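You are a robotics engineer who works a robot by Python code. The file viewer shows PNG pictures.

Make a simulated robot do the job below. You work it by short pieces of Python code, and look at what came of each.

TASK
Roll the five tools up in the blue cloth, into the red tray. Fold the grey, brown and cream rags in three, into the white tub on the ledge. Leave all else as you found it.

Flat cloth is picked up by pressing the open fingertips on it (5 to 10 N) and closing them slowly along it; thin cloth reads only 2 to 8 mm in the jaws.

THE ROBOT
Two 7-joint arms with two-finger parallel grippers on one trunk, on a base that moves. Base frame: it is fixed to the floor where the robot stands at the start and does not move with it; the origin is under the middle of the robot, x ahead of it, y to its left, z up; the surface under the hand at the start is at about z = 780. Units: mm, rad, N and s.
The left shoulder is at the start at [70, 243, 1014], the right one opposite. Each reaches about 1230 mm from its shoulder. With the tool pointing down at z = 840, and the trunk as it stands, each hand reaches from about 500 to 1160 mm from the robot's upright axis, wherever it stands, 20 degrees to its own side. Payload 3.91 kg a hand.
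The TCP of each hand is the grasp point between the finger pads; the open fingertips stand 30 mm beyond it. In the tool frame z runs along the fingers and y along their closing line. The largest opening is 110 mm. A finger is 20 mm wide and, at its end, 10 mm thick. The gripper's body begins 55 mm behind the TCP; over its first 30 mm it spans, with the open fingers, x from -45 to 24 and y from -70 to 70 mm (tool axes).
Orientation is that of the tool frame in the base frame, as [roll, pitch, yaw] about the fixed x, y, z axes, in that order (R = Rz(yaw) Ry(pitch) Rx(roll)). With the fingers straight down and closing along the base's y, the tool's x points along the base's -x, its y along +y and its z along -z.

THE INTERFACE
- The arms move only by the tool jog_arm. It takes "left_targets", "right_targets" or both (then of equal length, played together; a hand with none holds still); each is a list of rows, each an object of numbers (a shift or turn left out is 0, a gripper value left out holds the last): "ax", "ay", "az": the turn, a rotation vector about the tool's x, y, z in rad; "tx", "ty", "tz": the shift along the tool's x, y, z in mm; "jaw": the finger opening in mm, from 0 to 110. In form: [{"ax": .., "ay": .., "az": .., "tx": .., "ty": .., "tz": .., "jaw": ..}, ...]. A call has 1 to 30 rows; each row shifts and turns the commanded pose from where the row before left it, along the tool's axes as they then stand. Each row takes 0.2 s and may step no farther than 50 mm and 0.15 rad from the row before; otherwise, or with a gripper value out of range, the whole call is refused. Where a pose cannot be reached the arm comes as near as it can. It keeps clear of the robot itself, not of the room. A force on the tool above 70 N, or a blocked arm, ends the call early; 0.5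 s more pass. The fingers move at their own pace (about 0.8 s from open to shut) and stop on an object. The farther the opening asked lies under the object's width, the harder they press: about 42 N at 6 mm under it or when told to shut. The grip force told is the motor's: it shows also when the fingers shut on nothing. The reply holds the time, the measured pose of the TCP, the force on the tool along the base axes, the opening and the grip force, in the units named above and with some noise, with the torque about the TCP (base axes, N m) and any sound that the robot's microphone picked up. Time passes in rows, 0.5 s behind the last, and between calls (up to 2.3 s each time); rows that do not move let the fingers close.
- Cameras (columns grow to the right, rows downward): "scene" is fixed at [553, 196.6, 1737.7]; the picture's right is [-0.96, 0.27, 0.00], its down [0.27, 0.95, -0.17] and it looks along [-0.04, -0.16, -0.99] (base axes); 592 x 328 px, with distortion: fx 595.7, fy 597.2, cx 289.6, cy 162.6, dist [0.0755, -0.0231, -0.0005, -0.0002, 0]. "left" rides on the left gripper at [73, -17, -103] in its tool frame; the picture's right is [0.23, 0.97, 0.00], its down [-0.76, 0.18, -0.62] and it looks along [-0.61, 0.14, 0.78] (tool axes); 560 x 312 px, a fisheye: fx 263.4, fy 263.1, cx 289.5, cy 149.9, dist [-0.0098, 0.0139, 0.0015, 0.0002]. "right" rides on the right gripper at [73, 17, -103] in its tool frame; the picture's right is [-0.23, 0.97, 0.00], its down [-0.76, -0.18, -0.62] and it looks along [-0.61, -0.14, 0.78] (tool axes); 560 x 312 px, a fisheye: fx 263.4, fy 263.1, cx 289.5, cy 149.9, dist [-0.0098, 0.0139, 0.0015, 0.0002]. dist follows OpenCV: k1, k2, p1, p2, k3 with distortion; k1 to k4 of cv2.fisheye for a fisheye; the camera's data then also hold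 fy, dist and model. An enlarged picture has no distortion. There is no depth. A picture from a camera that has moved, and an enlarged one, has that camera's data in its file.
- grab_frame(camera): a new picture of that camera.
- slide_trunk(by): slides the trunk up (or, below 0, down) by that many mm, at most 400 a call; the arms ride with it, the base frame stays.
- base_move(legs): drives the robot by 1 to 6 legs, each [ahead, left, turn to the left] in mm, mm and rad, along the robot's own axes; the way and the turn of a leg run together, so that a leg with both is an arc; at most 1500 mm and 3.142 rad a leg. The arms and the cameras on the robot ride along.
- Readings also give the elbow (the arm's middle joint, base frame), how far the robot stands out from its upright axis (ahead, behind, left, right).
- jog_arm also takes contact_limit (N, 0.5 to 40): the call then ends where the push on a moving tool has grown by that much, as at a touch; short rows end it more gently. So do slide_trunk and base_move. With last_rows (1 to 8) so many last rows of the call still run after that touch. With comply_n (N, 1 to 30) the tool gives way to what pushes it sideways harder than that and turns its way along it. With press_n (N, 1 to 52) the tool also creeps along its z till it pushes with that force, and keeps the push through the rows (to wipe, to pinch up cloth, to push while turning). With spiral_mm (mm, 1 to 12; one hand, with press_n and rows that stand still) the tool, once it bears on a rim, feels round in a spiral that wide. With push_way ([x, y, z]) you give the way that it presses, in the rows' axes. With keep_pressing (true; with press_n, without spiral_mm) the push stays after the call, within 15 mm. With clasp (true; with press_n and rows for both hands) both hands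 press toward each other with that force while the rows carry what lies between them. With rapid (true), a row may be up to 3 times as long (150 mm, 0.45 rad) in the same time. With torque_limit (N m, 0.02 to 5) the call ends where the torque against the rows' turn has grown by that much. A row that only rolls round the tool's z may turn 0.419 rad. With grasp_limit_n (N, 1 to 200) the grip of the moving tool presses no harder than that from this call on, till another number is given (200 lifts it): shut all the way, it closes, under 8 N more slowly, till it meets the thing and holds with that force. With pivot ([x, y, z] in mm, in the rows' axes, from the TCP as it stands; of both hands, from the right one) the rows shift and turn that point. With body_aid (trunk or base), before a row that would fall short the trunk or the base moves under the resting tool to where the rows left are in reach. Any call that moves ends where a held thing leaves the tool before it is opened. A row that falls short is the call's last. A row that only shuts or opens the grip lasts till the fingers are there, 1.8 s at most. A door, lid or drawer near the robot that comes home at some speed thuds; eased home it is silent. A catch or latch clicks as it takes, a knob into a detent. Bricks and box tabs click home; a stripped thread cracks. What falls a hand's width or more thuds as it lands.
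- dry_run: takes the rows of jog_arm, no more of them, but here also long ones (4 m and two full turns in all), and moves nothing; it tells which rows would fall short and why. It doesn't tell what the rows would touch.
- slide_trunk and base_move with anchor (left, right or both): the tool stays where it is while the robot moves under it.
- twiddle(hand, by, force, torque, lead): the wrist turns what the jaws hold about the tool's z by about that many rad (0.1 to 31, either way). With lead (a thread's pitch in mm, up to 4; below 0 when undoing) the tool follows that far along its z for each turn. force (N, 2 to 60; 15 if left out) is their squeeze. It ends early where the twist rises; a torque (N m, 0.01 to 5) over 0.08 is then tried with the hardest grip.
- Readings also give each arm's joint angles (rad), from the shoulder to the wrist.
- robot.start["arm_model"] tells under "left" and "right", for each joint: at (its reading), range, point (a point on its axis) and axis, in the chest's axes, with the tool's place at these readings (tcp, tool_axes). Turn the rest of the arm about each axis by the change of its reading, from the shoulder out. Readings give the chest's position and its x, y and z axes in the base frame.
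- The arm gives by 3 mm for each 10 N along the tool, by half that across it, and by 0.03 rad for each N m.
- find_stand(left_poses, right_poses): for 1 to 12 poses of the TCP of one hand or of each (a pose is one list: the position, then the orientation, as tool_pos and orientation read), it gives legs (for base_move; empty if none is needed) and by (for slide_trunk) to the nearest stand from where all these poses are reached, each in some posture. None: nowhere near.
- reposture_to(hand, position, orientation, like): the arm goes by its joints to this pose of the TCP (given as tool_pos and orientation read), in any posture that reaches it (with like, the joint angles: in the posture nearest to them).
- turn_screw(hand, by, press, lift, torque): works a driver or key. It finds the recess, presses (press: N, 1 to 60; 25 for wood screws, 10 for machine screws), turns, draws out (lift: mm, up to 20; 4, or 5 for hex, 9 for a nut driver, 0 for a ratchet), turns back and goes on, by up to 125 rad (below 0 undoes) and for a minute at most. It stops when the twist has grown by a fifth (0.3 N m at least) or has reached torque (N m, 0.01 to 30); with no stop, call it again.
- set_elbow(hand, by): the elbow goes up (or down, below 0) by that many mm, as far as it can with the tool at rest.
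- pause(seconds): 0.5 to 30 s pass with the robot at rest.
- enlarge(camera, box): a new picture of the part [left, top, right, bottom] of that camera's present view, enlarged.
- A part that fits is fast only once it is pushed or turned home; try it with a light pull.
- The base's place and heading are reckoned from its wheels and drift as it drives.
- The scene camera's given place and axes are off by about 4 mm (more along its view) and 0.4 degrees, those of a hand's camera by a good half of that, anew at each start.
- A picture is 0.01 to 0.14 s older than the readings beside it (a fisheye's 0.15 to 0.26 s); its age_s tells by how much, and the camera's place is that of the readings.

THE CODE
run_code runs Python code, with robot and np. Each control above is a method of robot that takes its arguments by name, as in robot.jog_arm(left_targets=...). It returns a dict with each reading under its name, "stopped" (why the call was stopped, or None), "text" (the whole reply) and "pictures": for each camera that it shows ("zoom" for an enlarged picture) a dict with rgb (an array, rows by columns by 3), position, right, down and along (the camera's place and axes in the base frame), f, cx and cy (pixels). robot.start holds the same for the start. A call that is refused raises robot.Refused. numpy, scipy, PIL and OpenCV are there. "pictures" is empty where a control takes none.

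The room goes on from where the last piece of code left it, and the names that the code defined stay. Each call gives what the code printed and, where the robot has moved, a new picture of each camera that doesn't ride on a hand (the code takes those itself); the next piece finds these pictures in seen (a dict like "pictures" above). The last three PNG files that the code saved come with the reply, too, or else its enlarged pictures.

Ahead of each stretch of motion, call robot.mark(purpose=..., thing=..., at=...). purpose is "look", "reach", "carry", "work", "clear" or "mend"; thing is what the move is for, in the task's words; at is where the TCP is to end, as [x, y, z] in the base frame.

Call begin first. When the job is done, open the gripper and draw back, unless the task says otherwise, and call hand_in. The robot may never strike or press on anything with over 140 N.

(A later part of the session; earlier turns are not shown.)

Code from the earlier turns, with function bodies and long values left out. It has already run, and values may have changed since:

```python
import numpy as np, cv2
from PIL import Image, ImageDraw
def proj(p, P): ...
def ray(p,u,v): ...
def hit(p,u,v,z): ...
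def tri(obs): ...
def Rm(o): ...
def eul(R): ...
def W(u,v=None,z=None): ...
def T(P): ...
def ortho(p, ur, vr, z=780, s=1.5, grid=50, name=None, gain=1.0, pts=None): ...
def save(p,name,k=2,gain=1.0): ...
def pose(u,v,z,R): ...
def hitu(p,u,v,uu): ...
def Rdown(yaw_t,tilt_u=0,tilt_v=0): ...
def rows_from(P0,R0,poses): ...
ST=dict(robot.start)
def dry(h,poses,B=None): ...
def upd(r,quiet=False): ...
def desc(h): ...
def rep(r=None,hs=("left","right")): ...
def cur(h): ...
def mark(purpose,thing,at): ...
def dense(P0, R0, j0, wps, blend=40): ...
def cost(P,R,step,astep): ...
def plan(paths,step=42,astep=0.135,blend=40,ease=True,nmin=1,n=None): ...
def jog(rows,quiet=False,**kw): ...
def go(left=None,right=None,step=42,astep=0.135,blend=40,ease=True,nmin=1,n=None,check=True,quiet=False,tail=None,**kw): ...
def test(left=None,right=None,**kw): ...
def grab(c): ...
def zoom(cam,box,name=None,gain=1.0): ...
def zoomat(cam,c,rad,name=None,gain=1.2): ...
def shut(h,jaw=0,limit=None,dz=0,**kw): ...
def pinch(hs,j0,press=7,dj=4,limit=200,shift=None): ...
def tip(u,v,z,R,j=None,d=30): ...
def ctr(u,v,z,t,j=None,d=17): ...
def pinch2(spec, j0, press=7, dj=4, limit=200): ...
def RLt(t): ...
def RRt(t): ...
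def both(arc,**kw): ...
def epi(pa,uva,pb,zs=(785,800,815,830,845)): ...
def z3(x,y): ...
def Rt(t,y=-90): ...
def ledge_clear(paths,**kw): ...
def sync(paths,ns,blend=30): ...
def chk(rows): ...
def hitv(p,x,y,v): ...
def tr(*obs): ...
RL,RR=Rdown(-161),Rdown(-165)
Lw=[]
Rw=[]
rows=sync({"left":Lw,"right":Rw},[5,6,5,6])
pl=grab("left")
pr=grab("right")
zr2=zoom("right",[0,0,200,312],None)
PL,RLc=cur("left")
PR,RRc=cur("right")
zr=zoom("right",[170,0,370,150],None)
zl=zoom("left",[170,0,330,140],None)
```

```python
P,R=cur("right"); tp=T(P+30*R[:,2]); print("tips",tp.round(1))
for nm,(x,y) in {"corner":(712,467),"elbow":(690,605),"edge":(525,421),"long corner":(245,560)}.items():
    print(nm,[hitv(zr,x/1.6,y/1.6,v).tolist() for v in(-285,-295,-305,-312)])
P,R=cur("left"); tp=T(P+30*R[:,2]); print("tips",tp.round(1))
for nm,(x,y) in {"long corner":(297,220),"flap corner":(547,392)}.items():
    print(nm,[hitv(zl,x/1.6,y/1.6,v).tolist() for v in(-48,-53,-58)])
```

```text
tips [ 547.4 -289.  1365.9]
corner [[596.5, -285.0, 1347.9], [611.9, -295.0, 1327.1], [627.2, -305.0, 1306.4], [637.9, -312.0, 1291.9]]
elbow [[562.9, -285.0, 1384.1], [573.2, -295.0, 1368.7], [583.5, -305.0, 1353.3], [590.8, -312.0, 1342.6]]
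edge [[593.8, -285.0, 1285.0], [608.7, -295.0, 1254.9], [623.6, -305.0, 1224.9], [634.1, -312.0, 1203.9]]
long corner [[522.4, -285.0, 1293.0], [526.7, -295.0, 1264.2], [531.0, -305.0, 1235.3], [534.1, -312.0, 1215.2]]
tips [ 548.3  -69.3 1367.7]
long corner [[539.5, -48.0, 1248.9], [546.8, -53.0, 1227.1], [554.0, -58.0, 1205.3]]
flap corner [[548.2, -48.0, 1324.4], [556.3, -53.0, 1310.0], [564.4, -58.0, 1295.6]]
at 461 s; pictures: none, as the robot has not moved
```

```python
VL,VR=-69,-287.5
prof=[(680,1372,-31),(785,1358,-26),(814,1330,-14)]
Lw=[tip(u,VL,z,Rt(t)) for u,z,t in prof]; Rw=[tip(u+k*2,VR,z,Rt(t)) for k,(u,z,t) in enumerate(prof)]
print(ledge_clear({"left":Lw,"right":Rw},blend=10))
rows=sync({"left":Lw,"right":Rw},[6,5,5])
if chk(rows):
    mark("carry","cream rag",(807,VL,1359))
    jog(rows)
pl=grab("left"); pr=grab("right")
save(pl,"l.png",2,1.3); save(pr,"r.png",2,1.2)
```

```text
{'left': (np.float64(18.0), [849.0, -114.0, 1429.0], (-45, 60, -55)), 'right': (np.float64(14.1), [853.0, -263.0, 1429.0], (24, 60, -55))}
left 16 max step 25.1 max turn 0.042
right 16 max step 25.4 max turn 0.042
every row is in reach
t= 465.1 stopped: None ["left joints allow a turn about the tool's z of: [2.443, -3.665]", "right joints allow a turn about the tool's z of: [3.84, -2.094]"]
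   L uvz=[807.0, -66.5, 1359.1] z=[0.25, -0.0, -0.97] x=[-0.0, 1.0, -0.0] jaw=2.2 gf=41.6 F=[-0.1, -1.7, -0.4] q=[1.66, 0.3, -1.39, 1.34, 1.38, -1.66, -0.54] elb=[474.0, 346.0, 1442.0]
   R uvz=[810.8, -286.4, 1360.0] z=[0.25, -0.0, -0.97] x=[0.0, 1.0, -0.0] jaw=2.0 gf=42.2 F=[-0.4, 1.9, 0.2] q=[1.85, 0.71, -1.69, 1.46, -1.54, 1.47, -0.84] elb=[352.0, -588.0, 1504.0]
at 465 s; pictures: scene, l.png, r.png
```

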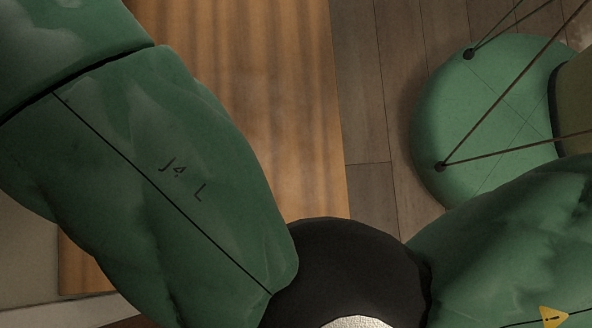

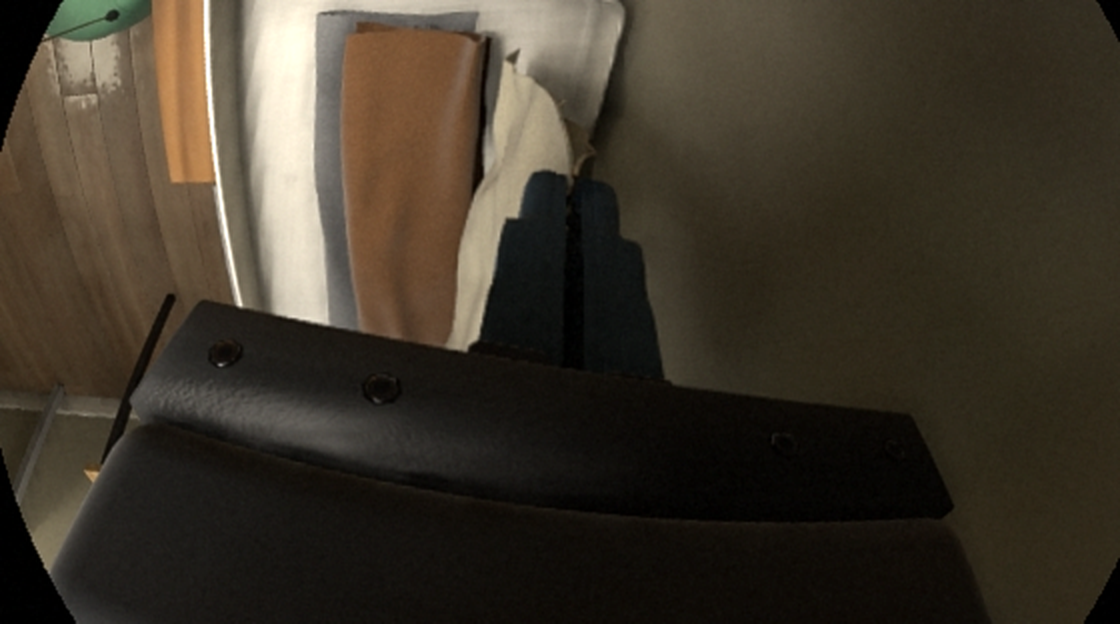

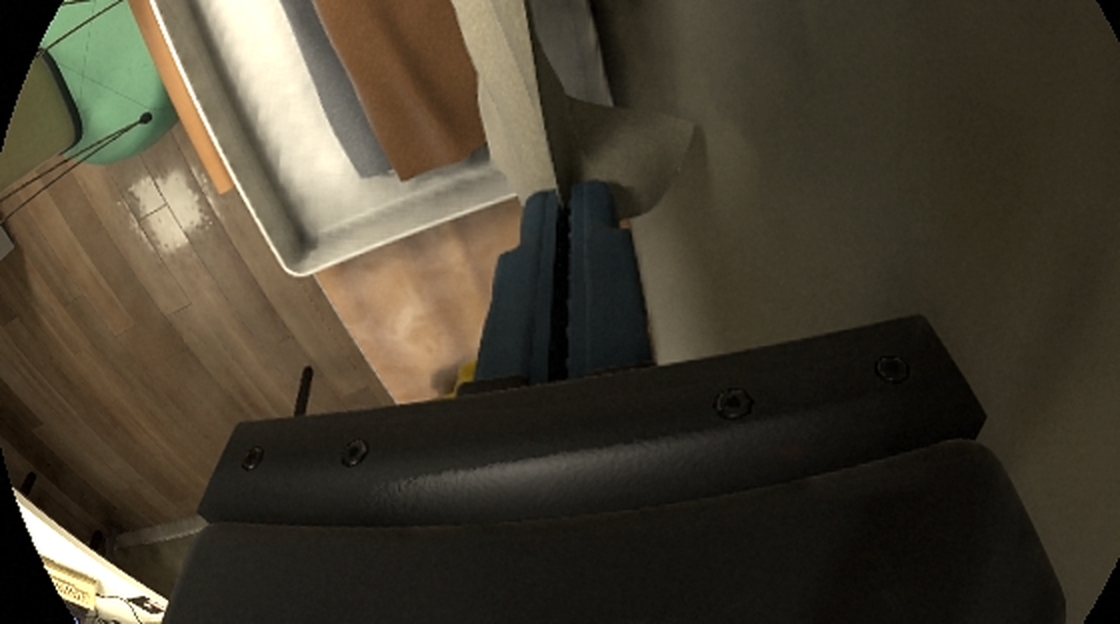

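```python
VL,VR=-69,-287
prof=[(806,1317,-13),(777,1298,-11),(717,1252,-5),(705,1239,-3)]
Lw=[tip(u,VL,z,Rt(t)) for u,z,t in prof]; Rw=[tip(u+9,VR,z,Rt(t,y)) for (u,z,t),y in zip(prof,(-91,-94,-101,-104))]
rows=sync({"left":Lw,"right":Rw},[2,3,6,3])
if chk(rows):
    mark("work","cream rag",(704,VL,1269))
    jog(rows)
pl=grab("left"); pr=grab("right")
zl=zoom("left",[230,0,390,140],None); save(zl,"z1.png",1.7,1.3)
zr=zoom("right",[210,0,390,140],None); save(zr,"z2.png",1.7,1.2)
a=ortho(pl,(660,880),(-180,0),z=1170,s=3,grid=20,gain=1.3)
b=ortho(pr,(660,880),(-350,-170),z=1170,s=3,grid=20,gain=1.2)
Image.fromarray(np.hstack([a,b])).save("o.png")
```

```text
left 14 max step 13.7 max turn 0.017
right 14 max step 13.7 max turn 0.027
every row is in reach
t= 468.8 stopped: None ["left joints allow a turn about the tool's z of: [2.618, -3.491]", "right joints allow a turn about the tool's z of: [3.491, -2.443]"]
   L uvz=[703.0, -69.1, 1269.8] z=[0.05, -0.0, -1.0] x=[0.0, 1.0, -0.0] jaw=2.2 gf=42.0 F=[0.3, -1.8, -0.4] q=[1.56, 0.37, -1.4, 1.56, 1.5, -1.71, -0.37] elb=[468.0, 381.0, 1386.0]
   R uvz=[712.5, -288.0, 1269.3] z=[0.05, -0.01, -1.0] x=[0.24, 0.97, 0.0] jaw=2.0 gf=41.9 F=[-0.0, 1.6, -0.1] q=[1.8, 0.81, -1.73, 1.68, -1.47, 1.52, -0.5] elb=[323.0, -628.0, 1470.0]
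at 469 s; pictures: scene, z1.png, z2.png, o.png
```

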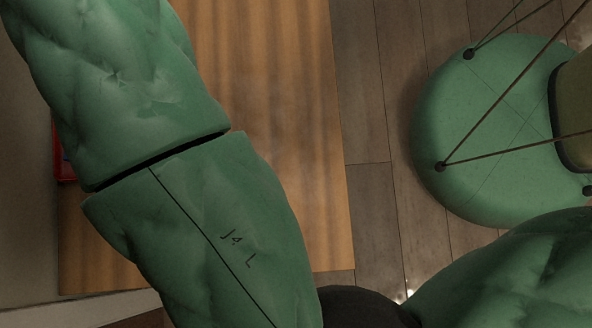

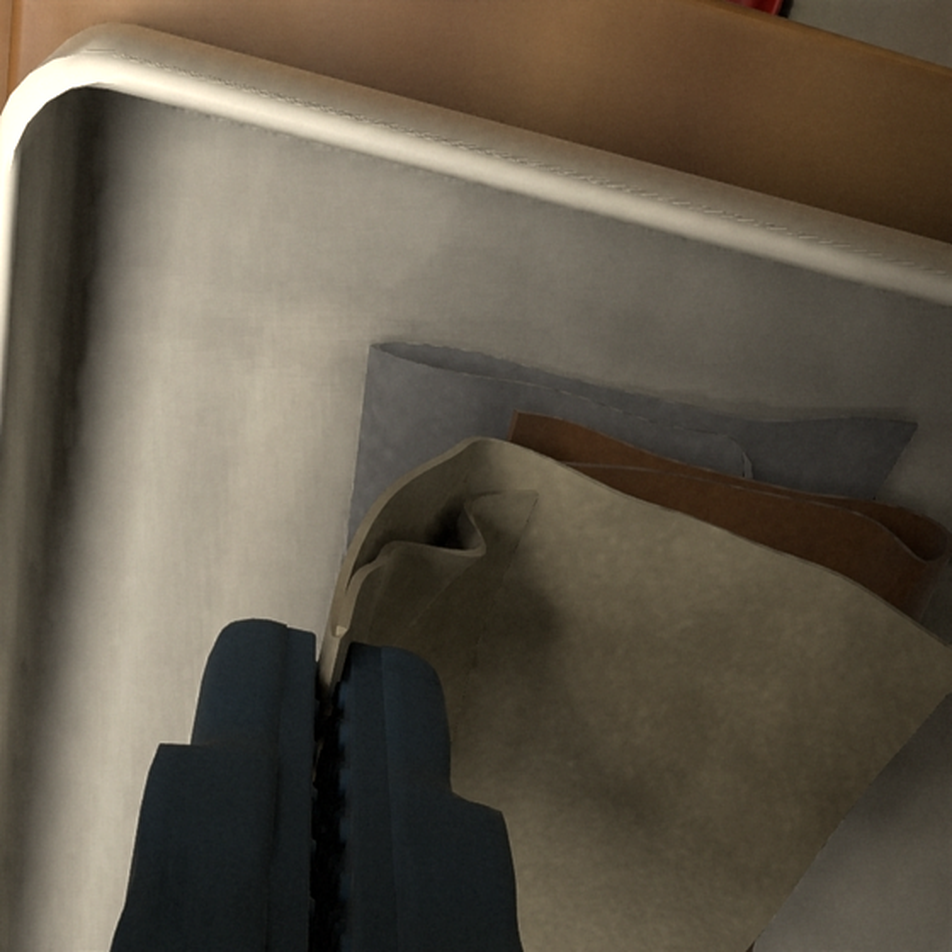

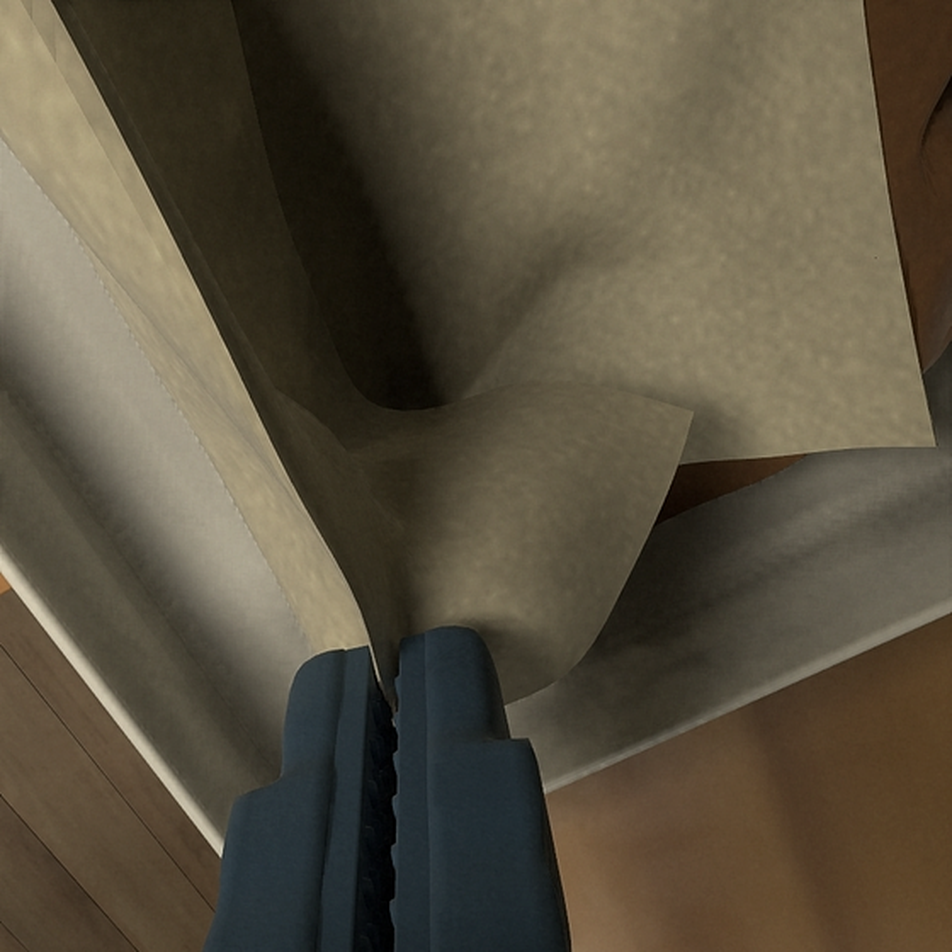

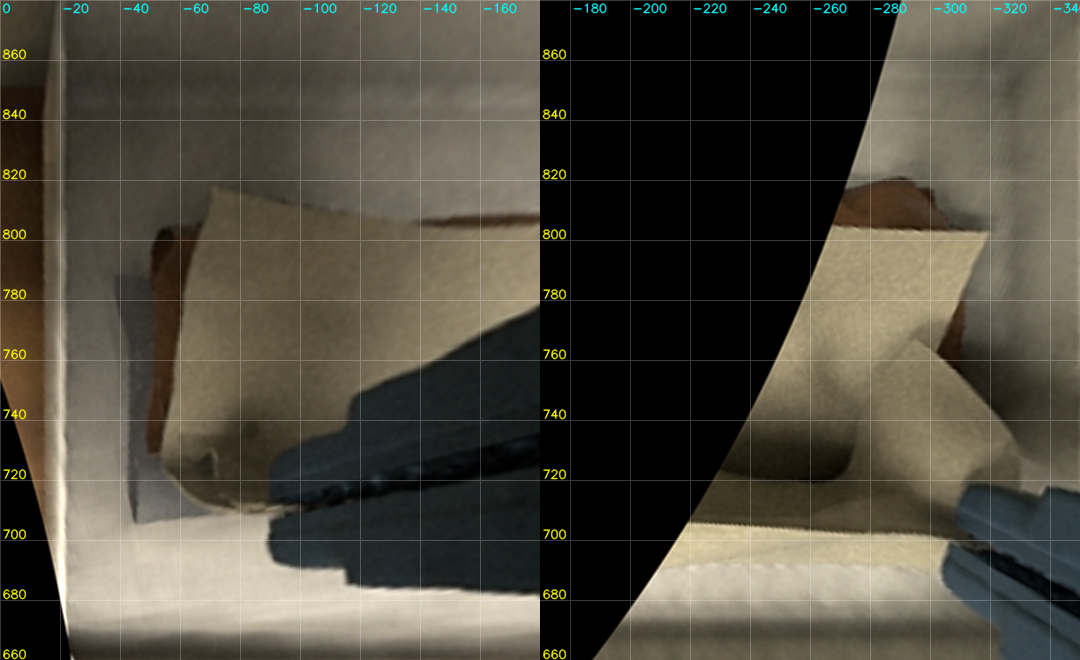

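```python
Lw=[tip(712,VL,1232,Rt(8))]; Rw=[tip(713,VR,1231,Rt(22,-100))]
print(ledge_clear({"left":Lw,"right":Rw},blend=10))
rows=sync({"left":Lw,"right":Rw},[5])
if chk(rows): jog(rows)
pl=grab("left"); pr=grab("right")
zl=zoom("left",[230,0,390,140],None); save(zl,"z1.png",1.5,1.5)
zr=zoom("right",[210,0,390,140],None); save(zr,"z2.png",1.5,1.5)
a=ortho(pl,(660,880),(-180,0),z=1170,s=3,grid=20,gain=1.3)
b=ortho(pr,(660,880),(-350,-170),z=1170,s=3,grid=20,gain=1.2)
Image.fromarray(np.hstack([a,b])).save("o.png")
```

```text
{'left': (np.float64(71.1), [712.0, -69.0, 1232.0], (0, 0, 30)), 'right': (np.float64(30.3), [795.0, -287.0, 1435.0], (0, 0, -190))}
left 5 max step 3.1 max turn 0.037
right 5 max step 3.2 max turn 0.088
every row is in reach
t= 470.9 stopped: None ["left joints allow a turn about the tool's z of: [2.443, -3.491]", "right joints allow a turn about the tool's z of: [3.84, -2.269]"]
   L uvz=[716.8, -68.5, 1261.2] z=[-0.14, 0.0, -0.99] x=[-0.0, 1.0, 0.0] jaw=2.2 gf=41.9 F=[0.2, -0.3, -0.3] q=[1.53, 0.32, -1.38, 1.43, 1.62, -1.8, -0.43] elb=[473.0, 359.0, 1378.0]
   R uvz=[725.7, -285.4, 1258.3] z=[-0.38, 0.01, -0.93] x=[0.16, 0.98, -0.06] jaw=2.0 gf=42.7 F=[-0.4, 0.3, -0.2] q=[1.74, 0.68, -1.74, 1.4, -1.18, 1.82, -0.67] elb=[372.0, -575.0, 1459.0]
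at 471 s; pictures: scene, z1.png, z2.png, o.png
```

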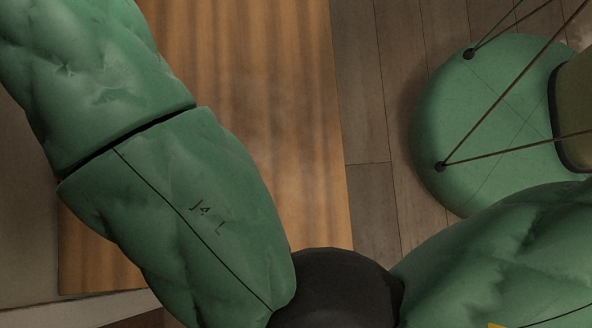

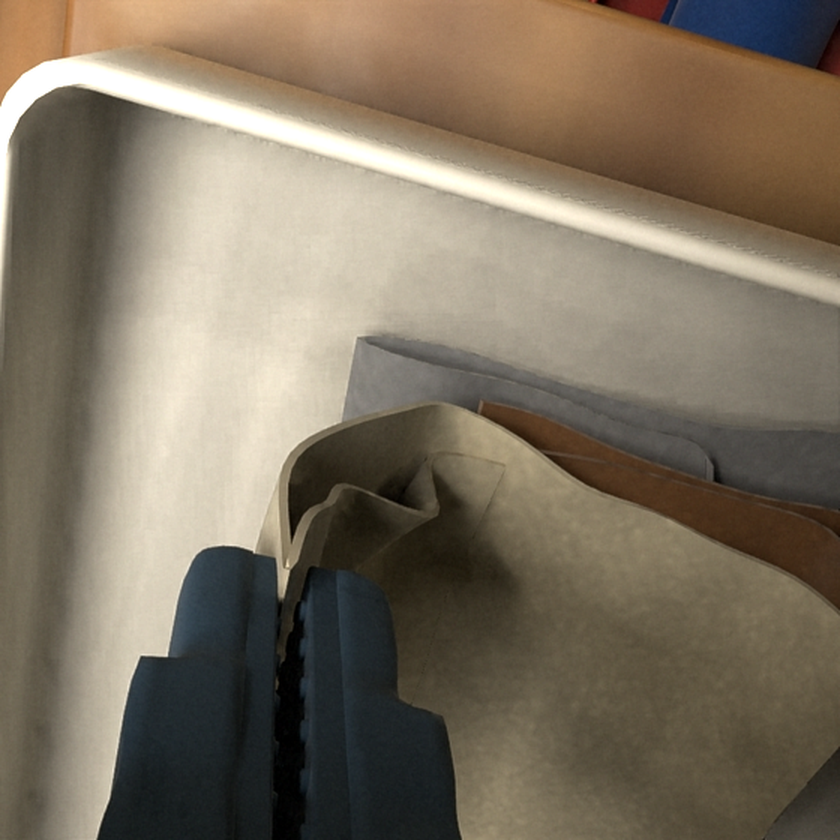

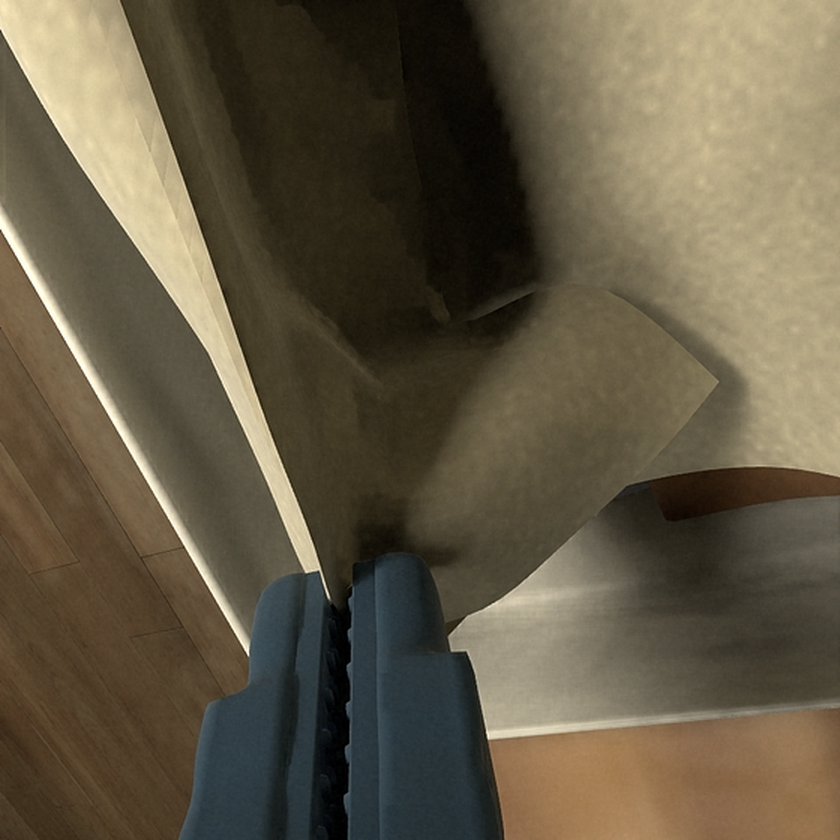

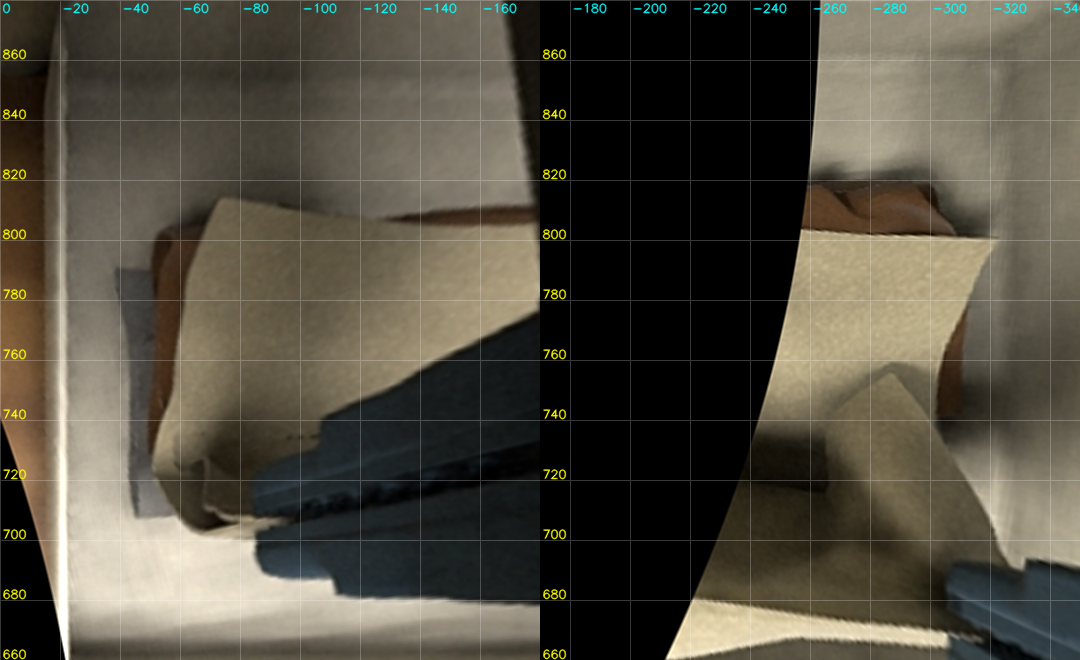

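```python
Lw=[tip(716,VL,1237,Rdown(-90,6,4))]; Rw=[tip(718,VR,1237,Rdown(-94,-17,14))]
rows=sync({"left":Lw,"right":Rw},[4])
if chk(rows): jog(rows)
pl=grab("left"); pr=grab("right")
zl=zoom("left",[230,0,390,140],None); save(zl,"z1.png",1.5,1.5)
zr=zoom("right",[210,0,390,140],None); save(zr,"z2.png",1.5,1.5)
a=ortho(pl,(660,880),(-180,0),z=1170,s=3,grid=20,gain=1.3)
b=ortho(pr,(660,880),(-350,-170),z=1170,s=3,grid=20,gain=1.2)
Image.fromarray(np.hstack([a,b])).save("o.png")
```

```text
left 4 max step 1.7 max turn 0.03
right 4 max step 2.4 max turn 0.086
every row is in reach
t= 473.3 stopped: None ["left joints allow a turn about the tool's z of: [2.443, -3.491]", "right joints allow a turn about the tool's z of: [3.84, -2.094]"]
   L uvz=[716.6, -72.6, 1268.0] z=[-0.07, 0.1, -0.99] x=[0.01, 0.99, 0.1] jaw=2.2 gf=42.6 F=[0.2, -0.9, -0.4] q=[1.62, 0.3, -1.49, 1.44, 1.61, -1.79, -0.42] elb=[475.0, 349.0, 1416.0]
   R uvz=[723.7, -278.6, 1265.4] z=[-0.23, -0.29, -0.93] x=[-0.0, 0.95, -0.3] jaw=2.0 gf=41.7 F=[-0.3, 1.1, -0.4] q=[1.87, 0.62, -1.9, 1.49, -1.37, 1.81, -0.74] elb=[378.0, -550.0, 1510.0]
at 474 s; pictures: scene, z1.png, z2.png, o.png
```

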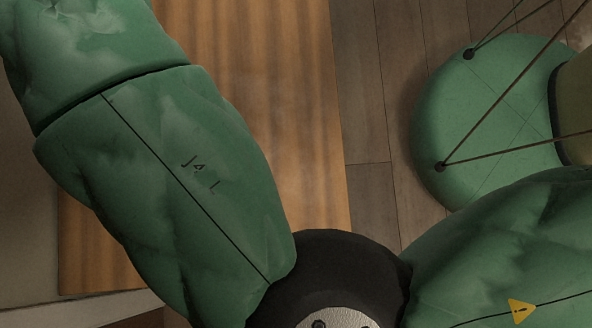

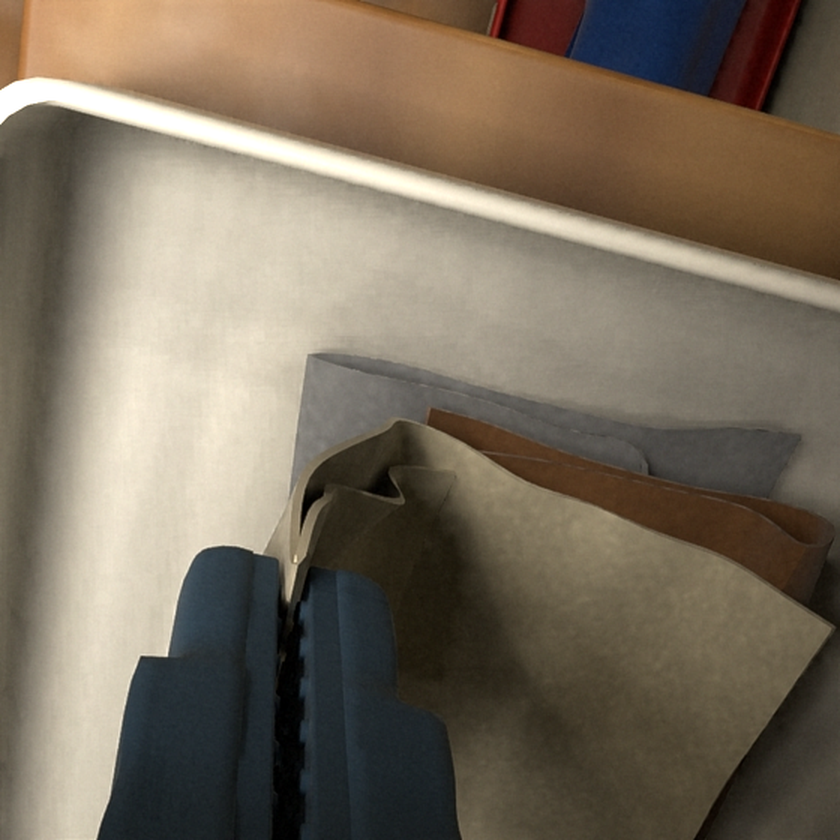

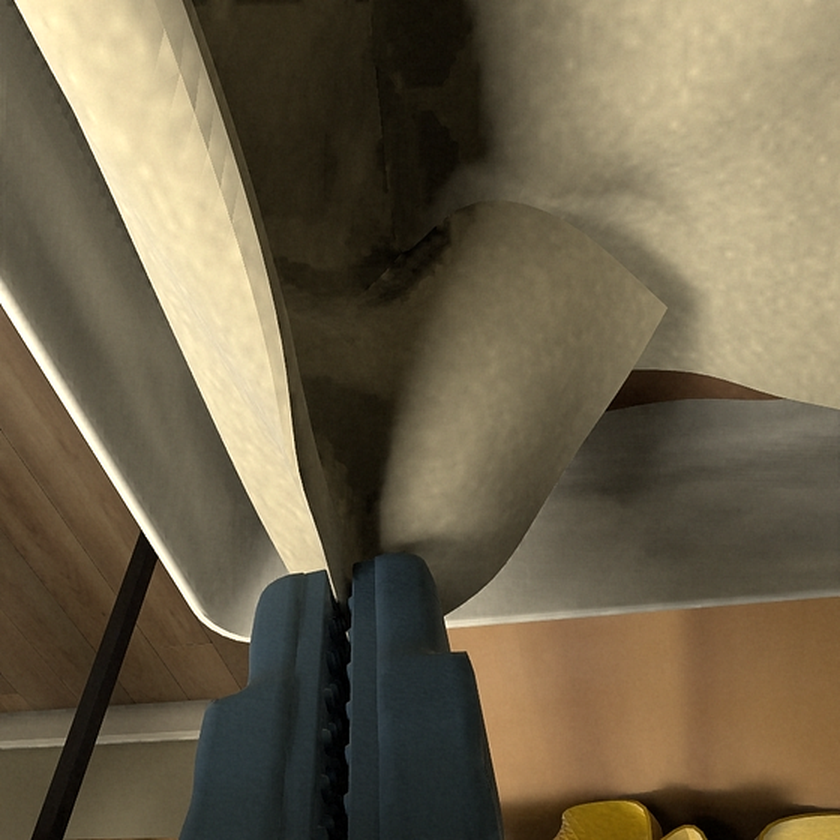

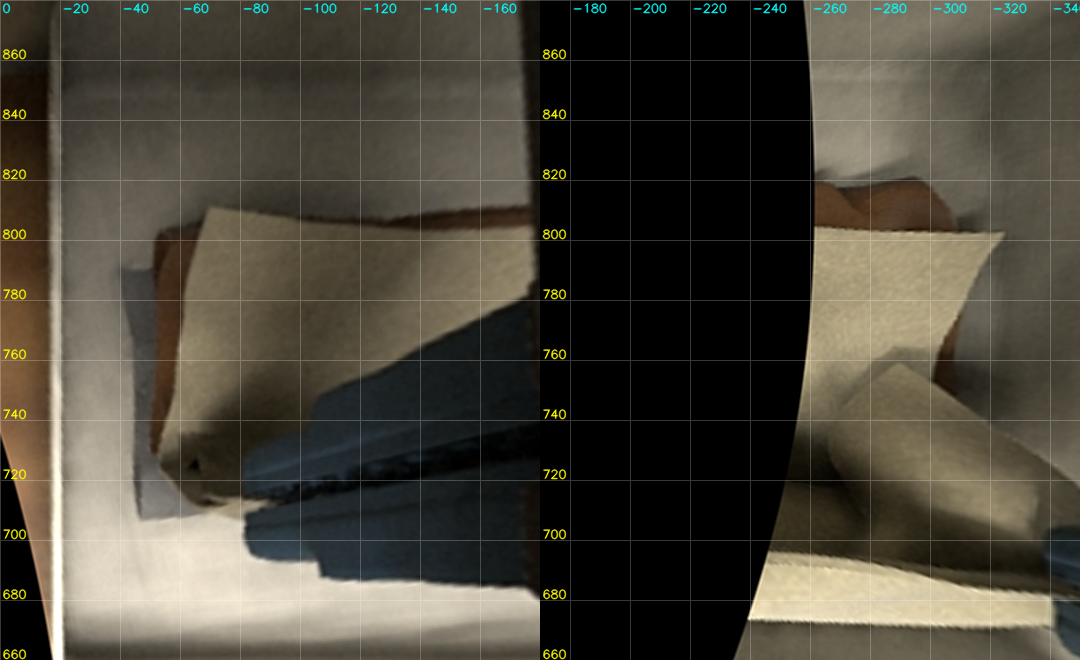

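```python
Lw=[tip(742,VL,1230,Rdown(-90,4,3)),tip(768,VL,1216,Rdown(-90,2,2))]
Rw=[tip(738,VR,1226,Rdown(-93,-12,12)),tip(766,VR,1212,Rdown(-92,-6,9))]
print(ledge_clear({"left":Lw,"right":Rw},blend=10))
rows=sync({"left":Lw,"right":Rw},[3,3])
if chk(rows):
    mark("work","cream rag",(768,VL,1246))
    jog(rows)
pl=grab("left"); pr=grab("right")
zl=zoom("left",[200,10,370,150],None); save(zl,"z1.png",1.5,1.5)
zr=zoom("right",[190,0,370,160],None); save(zr,"z2.png",1.5,1.5)
a=ortho(pl,(660,880),(-180,0),z=1170,s=3,grid=20,gain=1.3)
b=ortho(pr,(660,880),(-350,-170),z=1170,s=3,grid=20,gain=1.2)
Image.fromarray(np.hstack([a,b])).save("o.png")
```

```text
{'left': (np.float64(35.4), [832.0, -49.0, 1330.0], (24, 60, -85)), 'right': (np.float64(23.8), [843.0, -253.0, 1313.0], (24, 60, -85))}
left 6 max step 9.9 max turn 0.013
right 6 max step 10.7 max turn 0.039
every row is in reach
t= 478.6 stopped: None ["left joints allow a turn about the tool's z of: [2.443, -3.491]", "right joints allow a turn about the tool's z of: [4.014, -2.094]"]
   L uvz=[769.3, -70.0, 1245.5] z=[-0.04, 0.04, -1.0] x=[0.0, 1.0, 0.04] jaw=2.2 gf=42.2 F=[-0.0, -0.8, -0.4] q=[1.58, 0.28, -1.48, 1.32, 1.56, -1.71, -0.52] elb=[478.0, 338.0, 1399.0]
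   R uvz=[771.4, -284.1, 1241.8] z=[-0.16, -0.11, -0.98] x=[0.02, 0.99, -0.11] jaw=2.0 gf=42.2 F=[0.1, 0.7, 0.2] q=[1.79, 0.64, -1.83, 1.4, -1.36, 1.66, -0.83] elb=[381.0, -557.0, 1480.0]
at 479 s; pictures: scene, z1.png, z2.png, o.png
```

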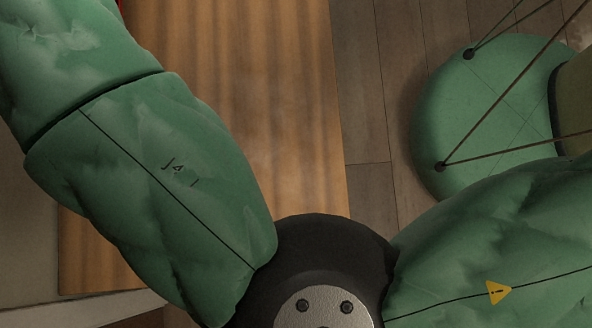

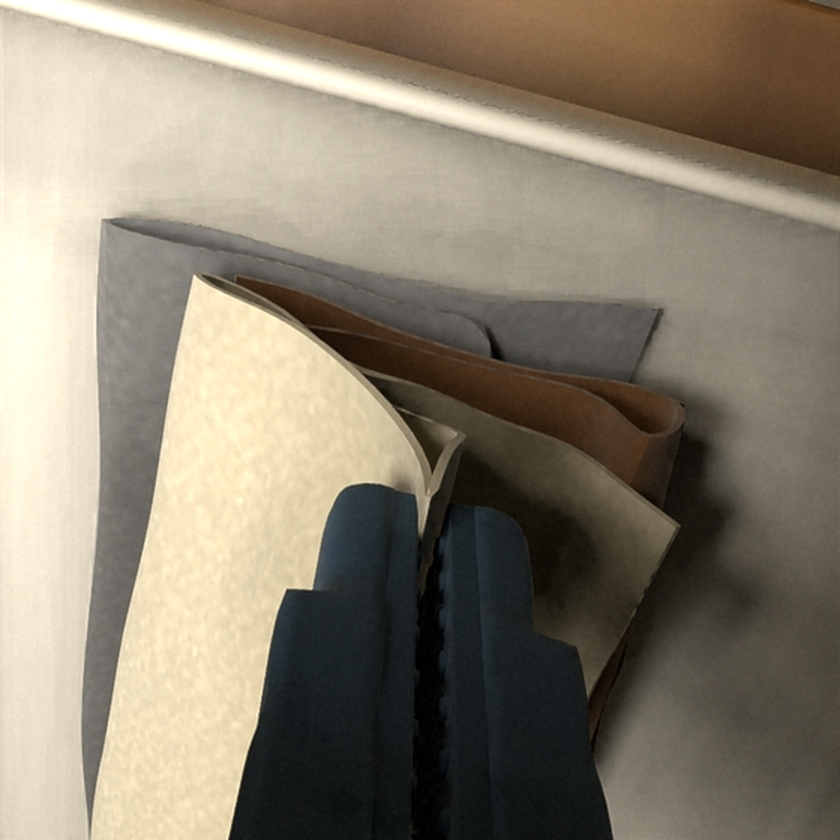

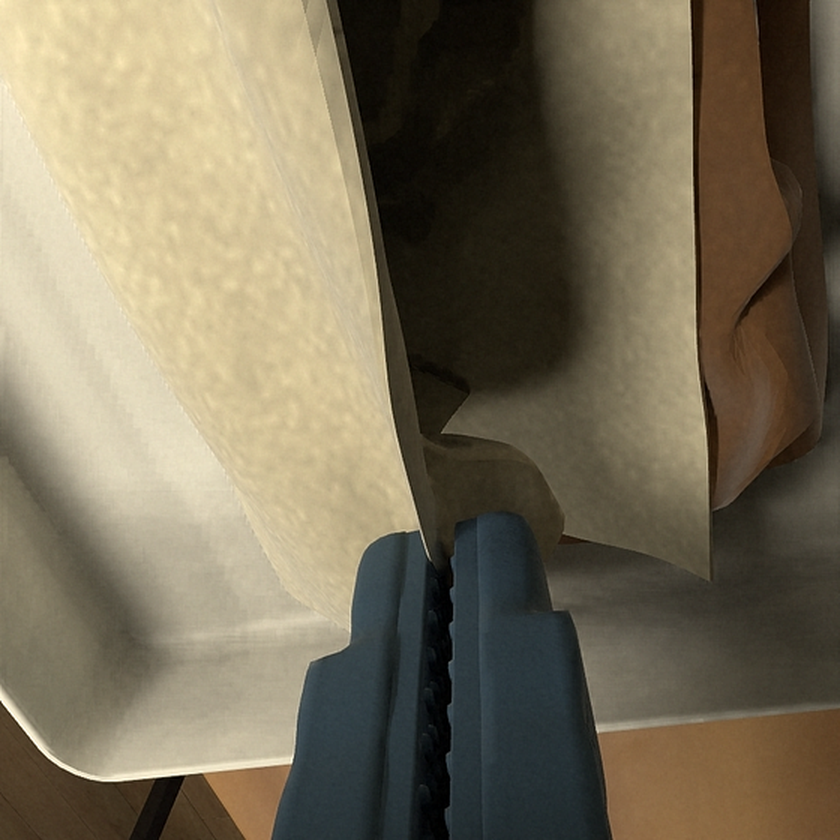

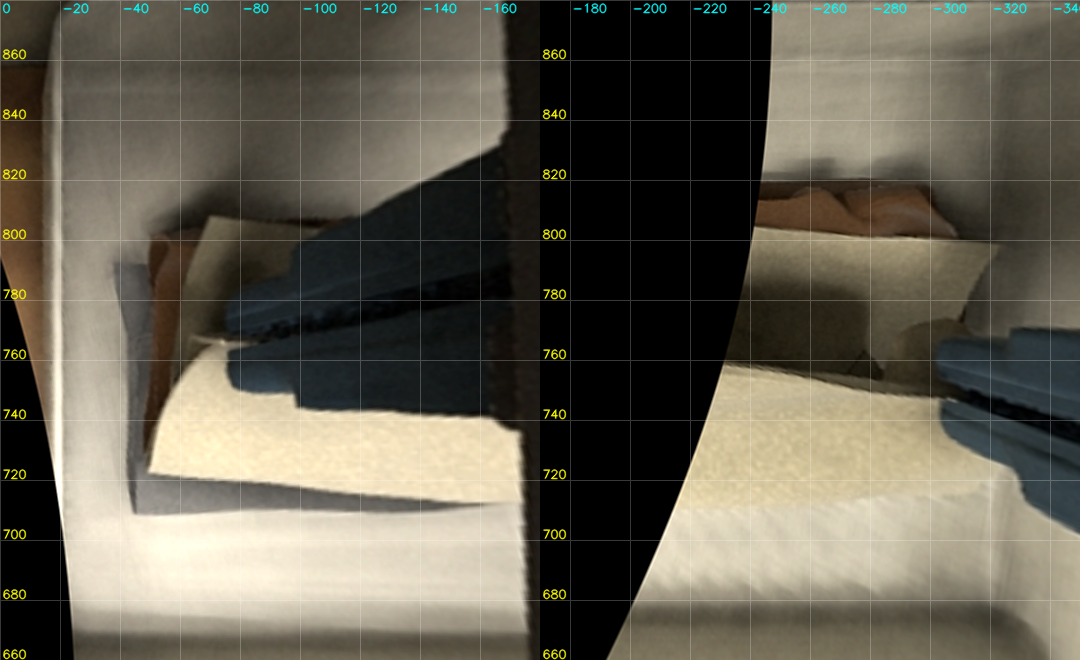

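```python
Lw=[tip(784,VL,1200,Rdown(-90,1,0)),tip(793,VL,1182,Rdown(-90,0,-1))]
Rw=[tip(785,VR,1199,Rdown(-90,-2,3)),tip(795,VR,1182,Rdown(-90,0,-1))]
print(ledge_clear({"left":Lw,"right":Rw},blend=10))
rows=sync({"left":Lw,"right":Rw},[3,3])
if chk(rows):
    mark("work","cream rag",(793,VL,1212))
    jog(rows)
pl=grab("left"); pr=grab("right")
zl=zoom("left",[170,20,350,170],None); save(zl,"z1.png",1.5,1.4)
zr=zoom("right",[160,0,360,170],None); save(zr,"z2.png",1.5,1.4)
a=ortho(pl,(660,880),(-180,0),z=1173,s=3,grid=20,gain=1.2)
b=ortho(pr,(660,880),(-350,-170),z=1173,s=3,grid=20,gain=1.1)
Image.fromarray(np.hstack([a,b])).save("o.png")
```

```text
{'left': (np.float64(15.6), [851.0, -114.0, 1268.0], (-45, 60, -55)), 'right': (np.float64(13.6), [853.0, -263.0, 1268.0], (24, 60, -55))}
left 6 max step 7.5 max turn 0.015
right 6 max step 7.1 max turn 0.044
every row is in reach
t= 481.1 stopped: None ["left joints allow a turn about the tool's z of: [2.269, -3.491]", "right joints allow a turn about the tool's z of: [3.84, -2.094]"]
   L uvz=[793.2, -69.3, 1212.0] z=[0.01, -0.0, -1.0] x=[0.0, 1.0, 0.0] jaw=2.2 gf=42.1 F=[0.1, -0.3, -0.2] q=[1.55, 0.28, -1.49, 1.28, 1.51, -1.62, -0.56] elb=[479.0, 337.0, 1382.0]
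   R uvz=[794.2, -287.0, 1211.8] z=[0.02, 0.01, -1.0] x=[-0.0, 1.0, 0.01] jaw=2.0 gf=41.3 F=[-0.3, 0.4, -0.1] q=[1.75, 0.69, -1.81, 1.43, -1.43, 1.44, -0.87] elb=[369.0, -577.0, 1459.0]
at 481 s; pictures: scene, z1.png, z2.png, o.png
```

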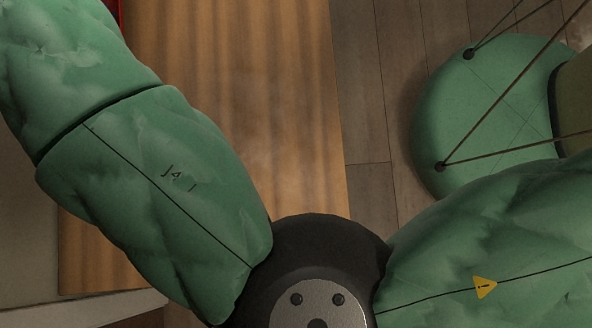

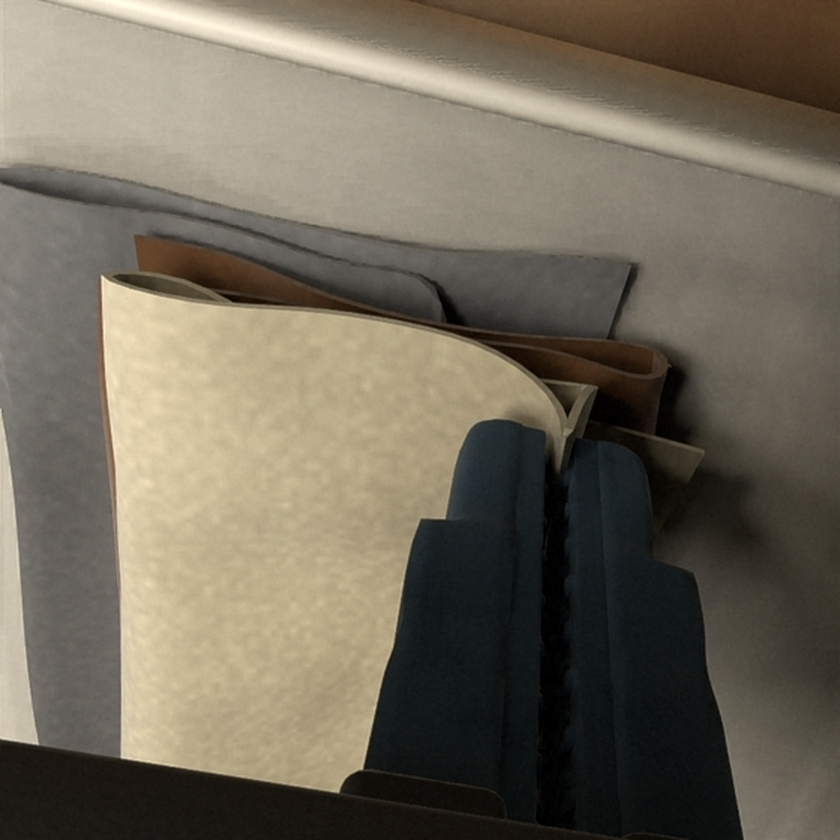

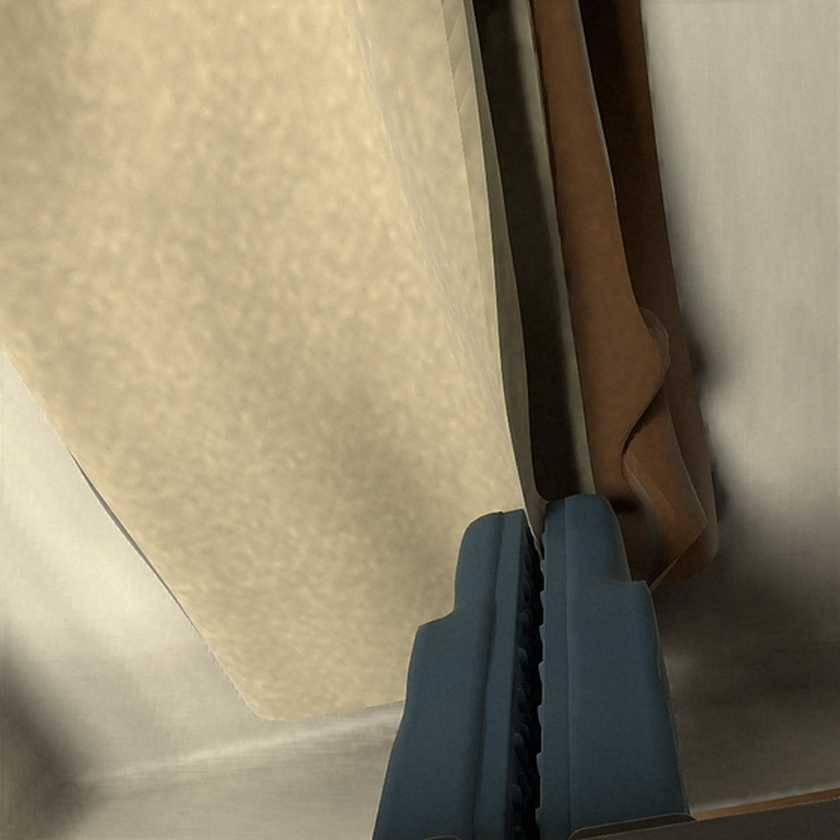

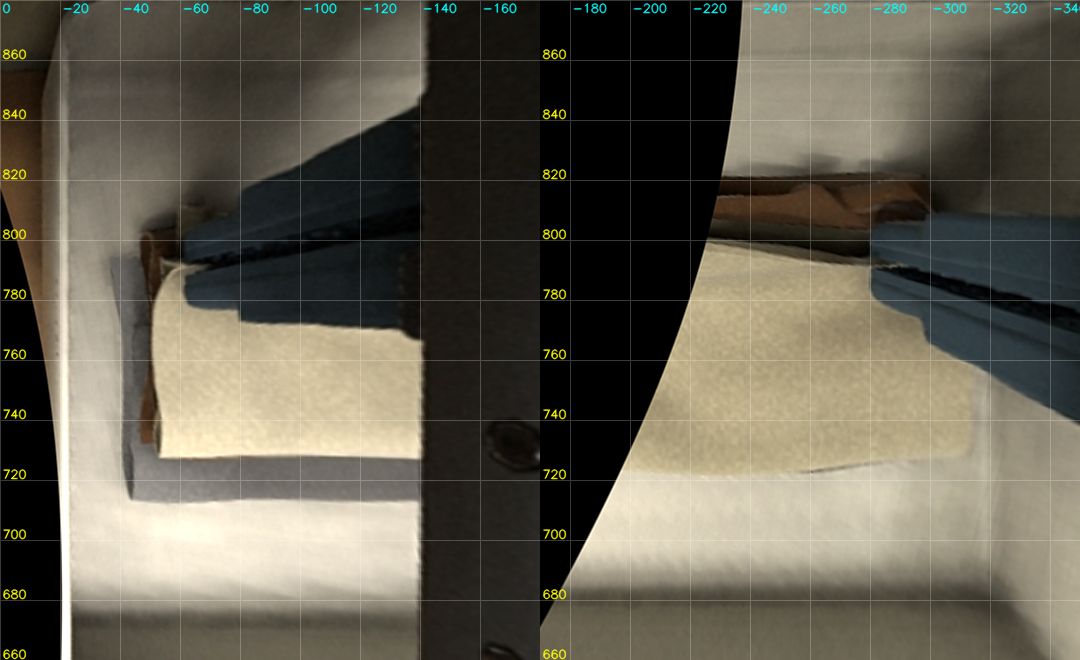

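```python
mark("clear","cream rag",(752,VL,1302))
Lw=[tip(801,VL,1181,Rt(-6),20),tip(808,VL,1183,Rt(-9),22)]
Rw=[tip(803,VR,1181,Rt(-6),20),tip(809,VR,1183,Rt(-9),22)]
rows=sync({"left":Lw,"right":Rw},[3,3])
if chk(rows):
    jog(rows)
    Lw=[tip(810,VL,1208,Rt(-11),22),tip(760,VL,1274,Rt(-15),22)]
    Rw=[tip(811,VR,1208,Rt(-11),22),tip(760,VR,1274,Rt(-15),22)]
    go(left=Lw,right=Rw,step=25,blend=15)
pl=grab("left"); pr=grab("right")
zl=zoomat("left",(765,-110,1170),95,None); save(zl,"z1.png",1.7,1.2)
zr=zoomat("right",(770,-270,1170),80,None); save(zr,"z2.png",1.7,1.1)
a=ortho(pl,(660,860),(-350,0),z=1173,s=2.4,grid=20,gain=1.2)
b=ortho(pr,(660,860),(-350,0),z=1173,s=2.4,grid=20,gain=1.1)
Image.fromarray(np.vstack([a,b])).save("o.png")
```

```text
left 6 max step 2.1 max turn 0.03
right 6 max step 2.1 max turn 0.03
every row is in reach
t= 483.4 stopped: None ["left joints allow a turn about the tool's z of: [2.443, -3.84]", "right joints allow a turn about the tool's z of: [3.84, -2.094]"]
   L uvz=[802.9, -69.0, 1213.8] z=[0.16, -0.0, -0.99] x=[-0.0, 1.0, -0.0] jaw=23.2 gf=0.0 F=[0.0, -0.2, -0.3] q=[1.56, 0.31, -1.51, 1.34, 1.4, -1.54, -0.52] elb=[476.0, 349.0, 1385.0]
   R uvz=[804.1, -286.8, 1212.1] z=[0.16, -0.0, -0.99] x=[-0.0, 1.0, -0.0] jaw=20.4 gf=0.0 F=[-0.2, 0.2, 0.0] q=[1.76, 0.71, -1.82, 1.48, -1.54, 1.34, -0.82] elb=[363.0, -587.0, 1460.0]
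t= 485.2 stopped: None ["left joints allow a turn about the tool's z of: [2.443, -3.665]", "right joints allow a turn about the tool's z of: [3.665, -2.269]"]
   L uvz=[752.9, -69.5, 1301.8] z=[0.26, 0.0, -0.97] x=[0.0, 1.0, 0.0] jaw=23.2 gf=0.0 F=[0.3, -0.3, -0.4] q=[1.65, 0.36, -1.48, 1.52, 1.39, -1.59, -0.41] elb=[467.0, 378.0, 1433.0]
   R uvz=[752.7, -287.1, 1302.3] z=[0.26, -0.0, -0.96] x=[0.0, 1.0, -0.0] jaw=20.4 gf=0.1 F=[-0.2, 0.4, -0.2] q=[1.86, 0.8, -1.77, 1.67, -1.58, 1.38, -0.72] elb=[321.0, -626.0, 1495.0]
at 485 s; pictures: scene, z1.png, z2.png, o.png
```

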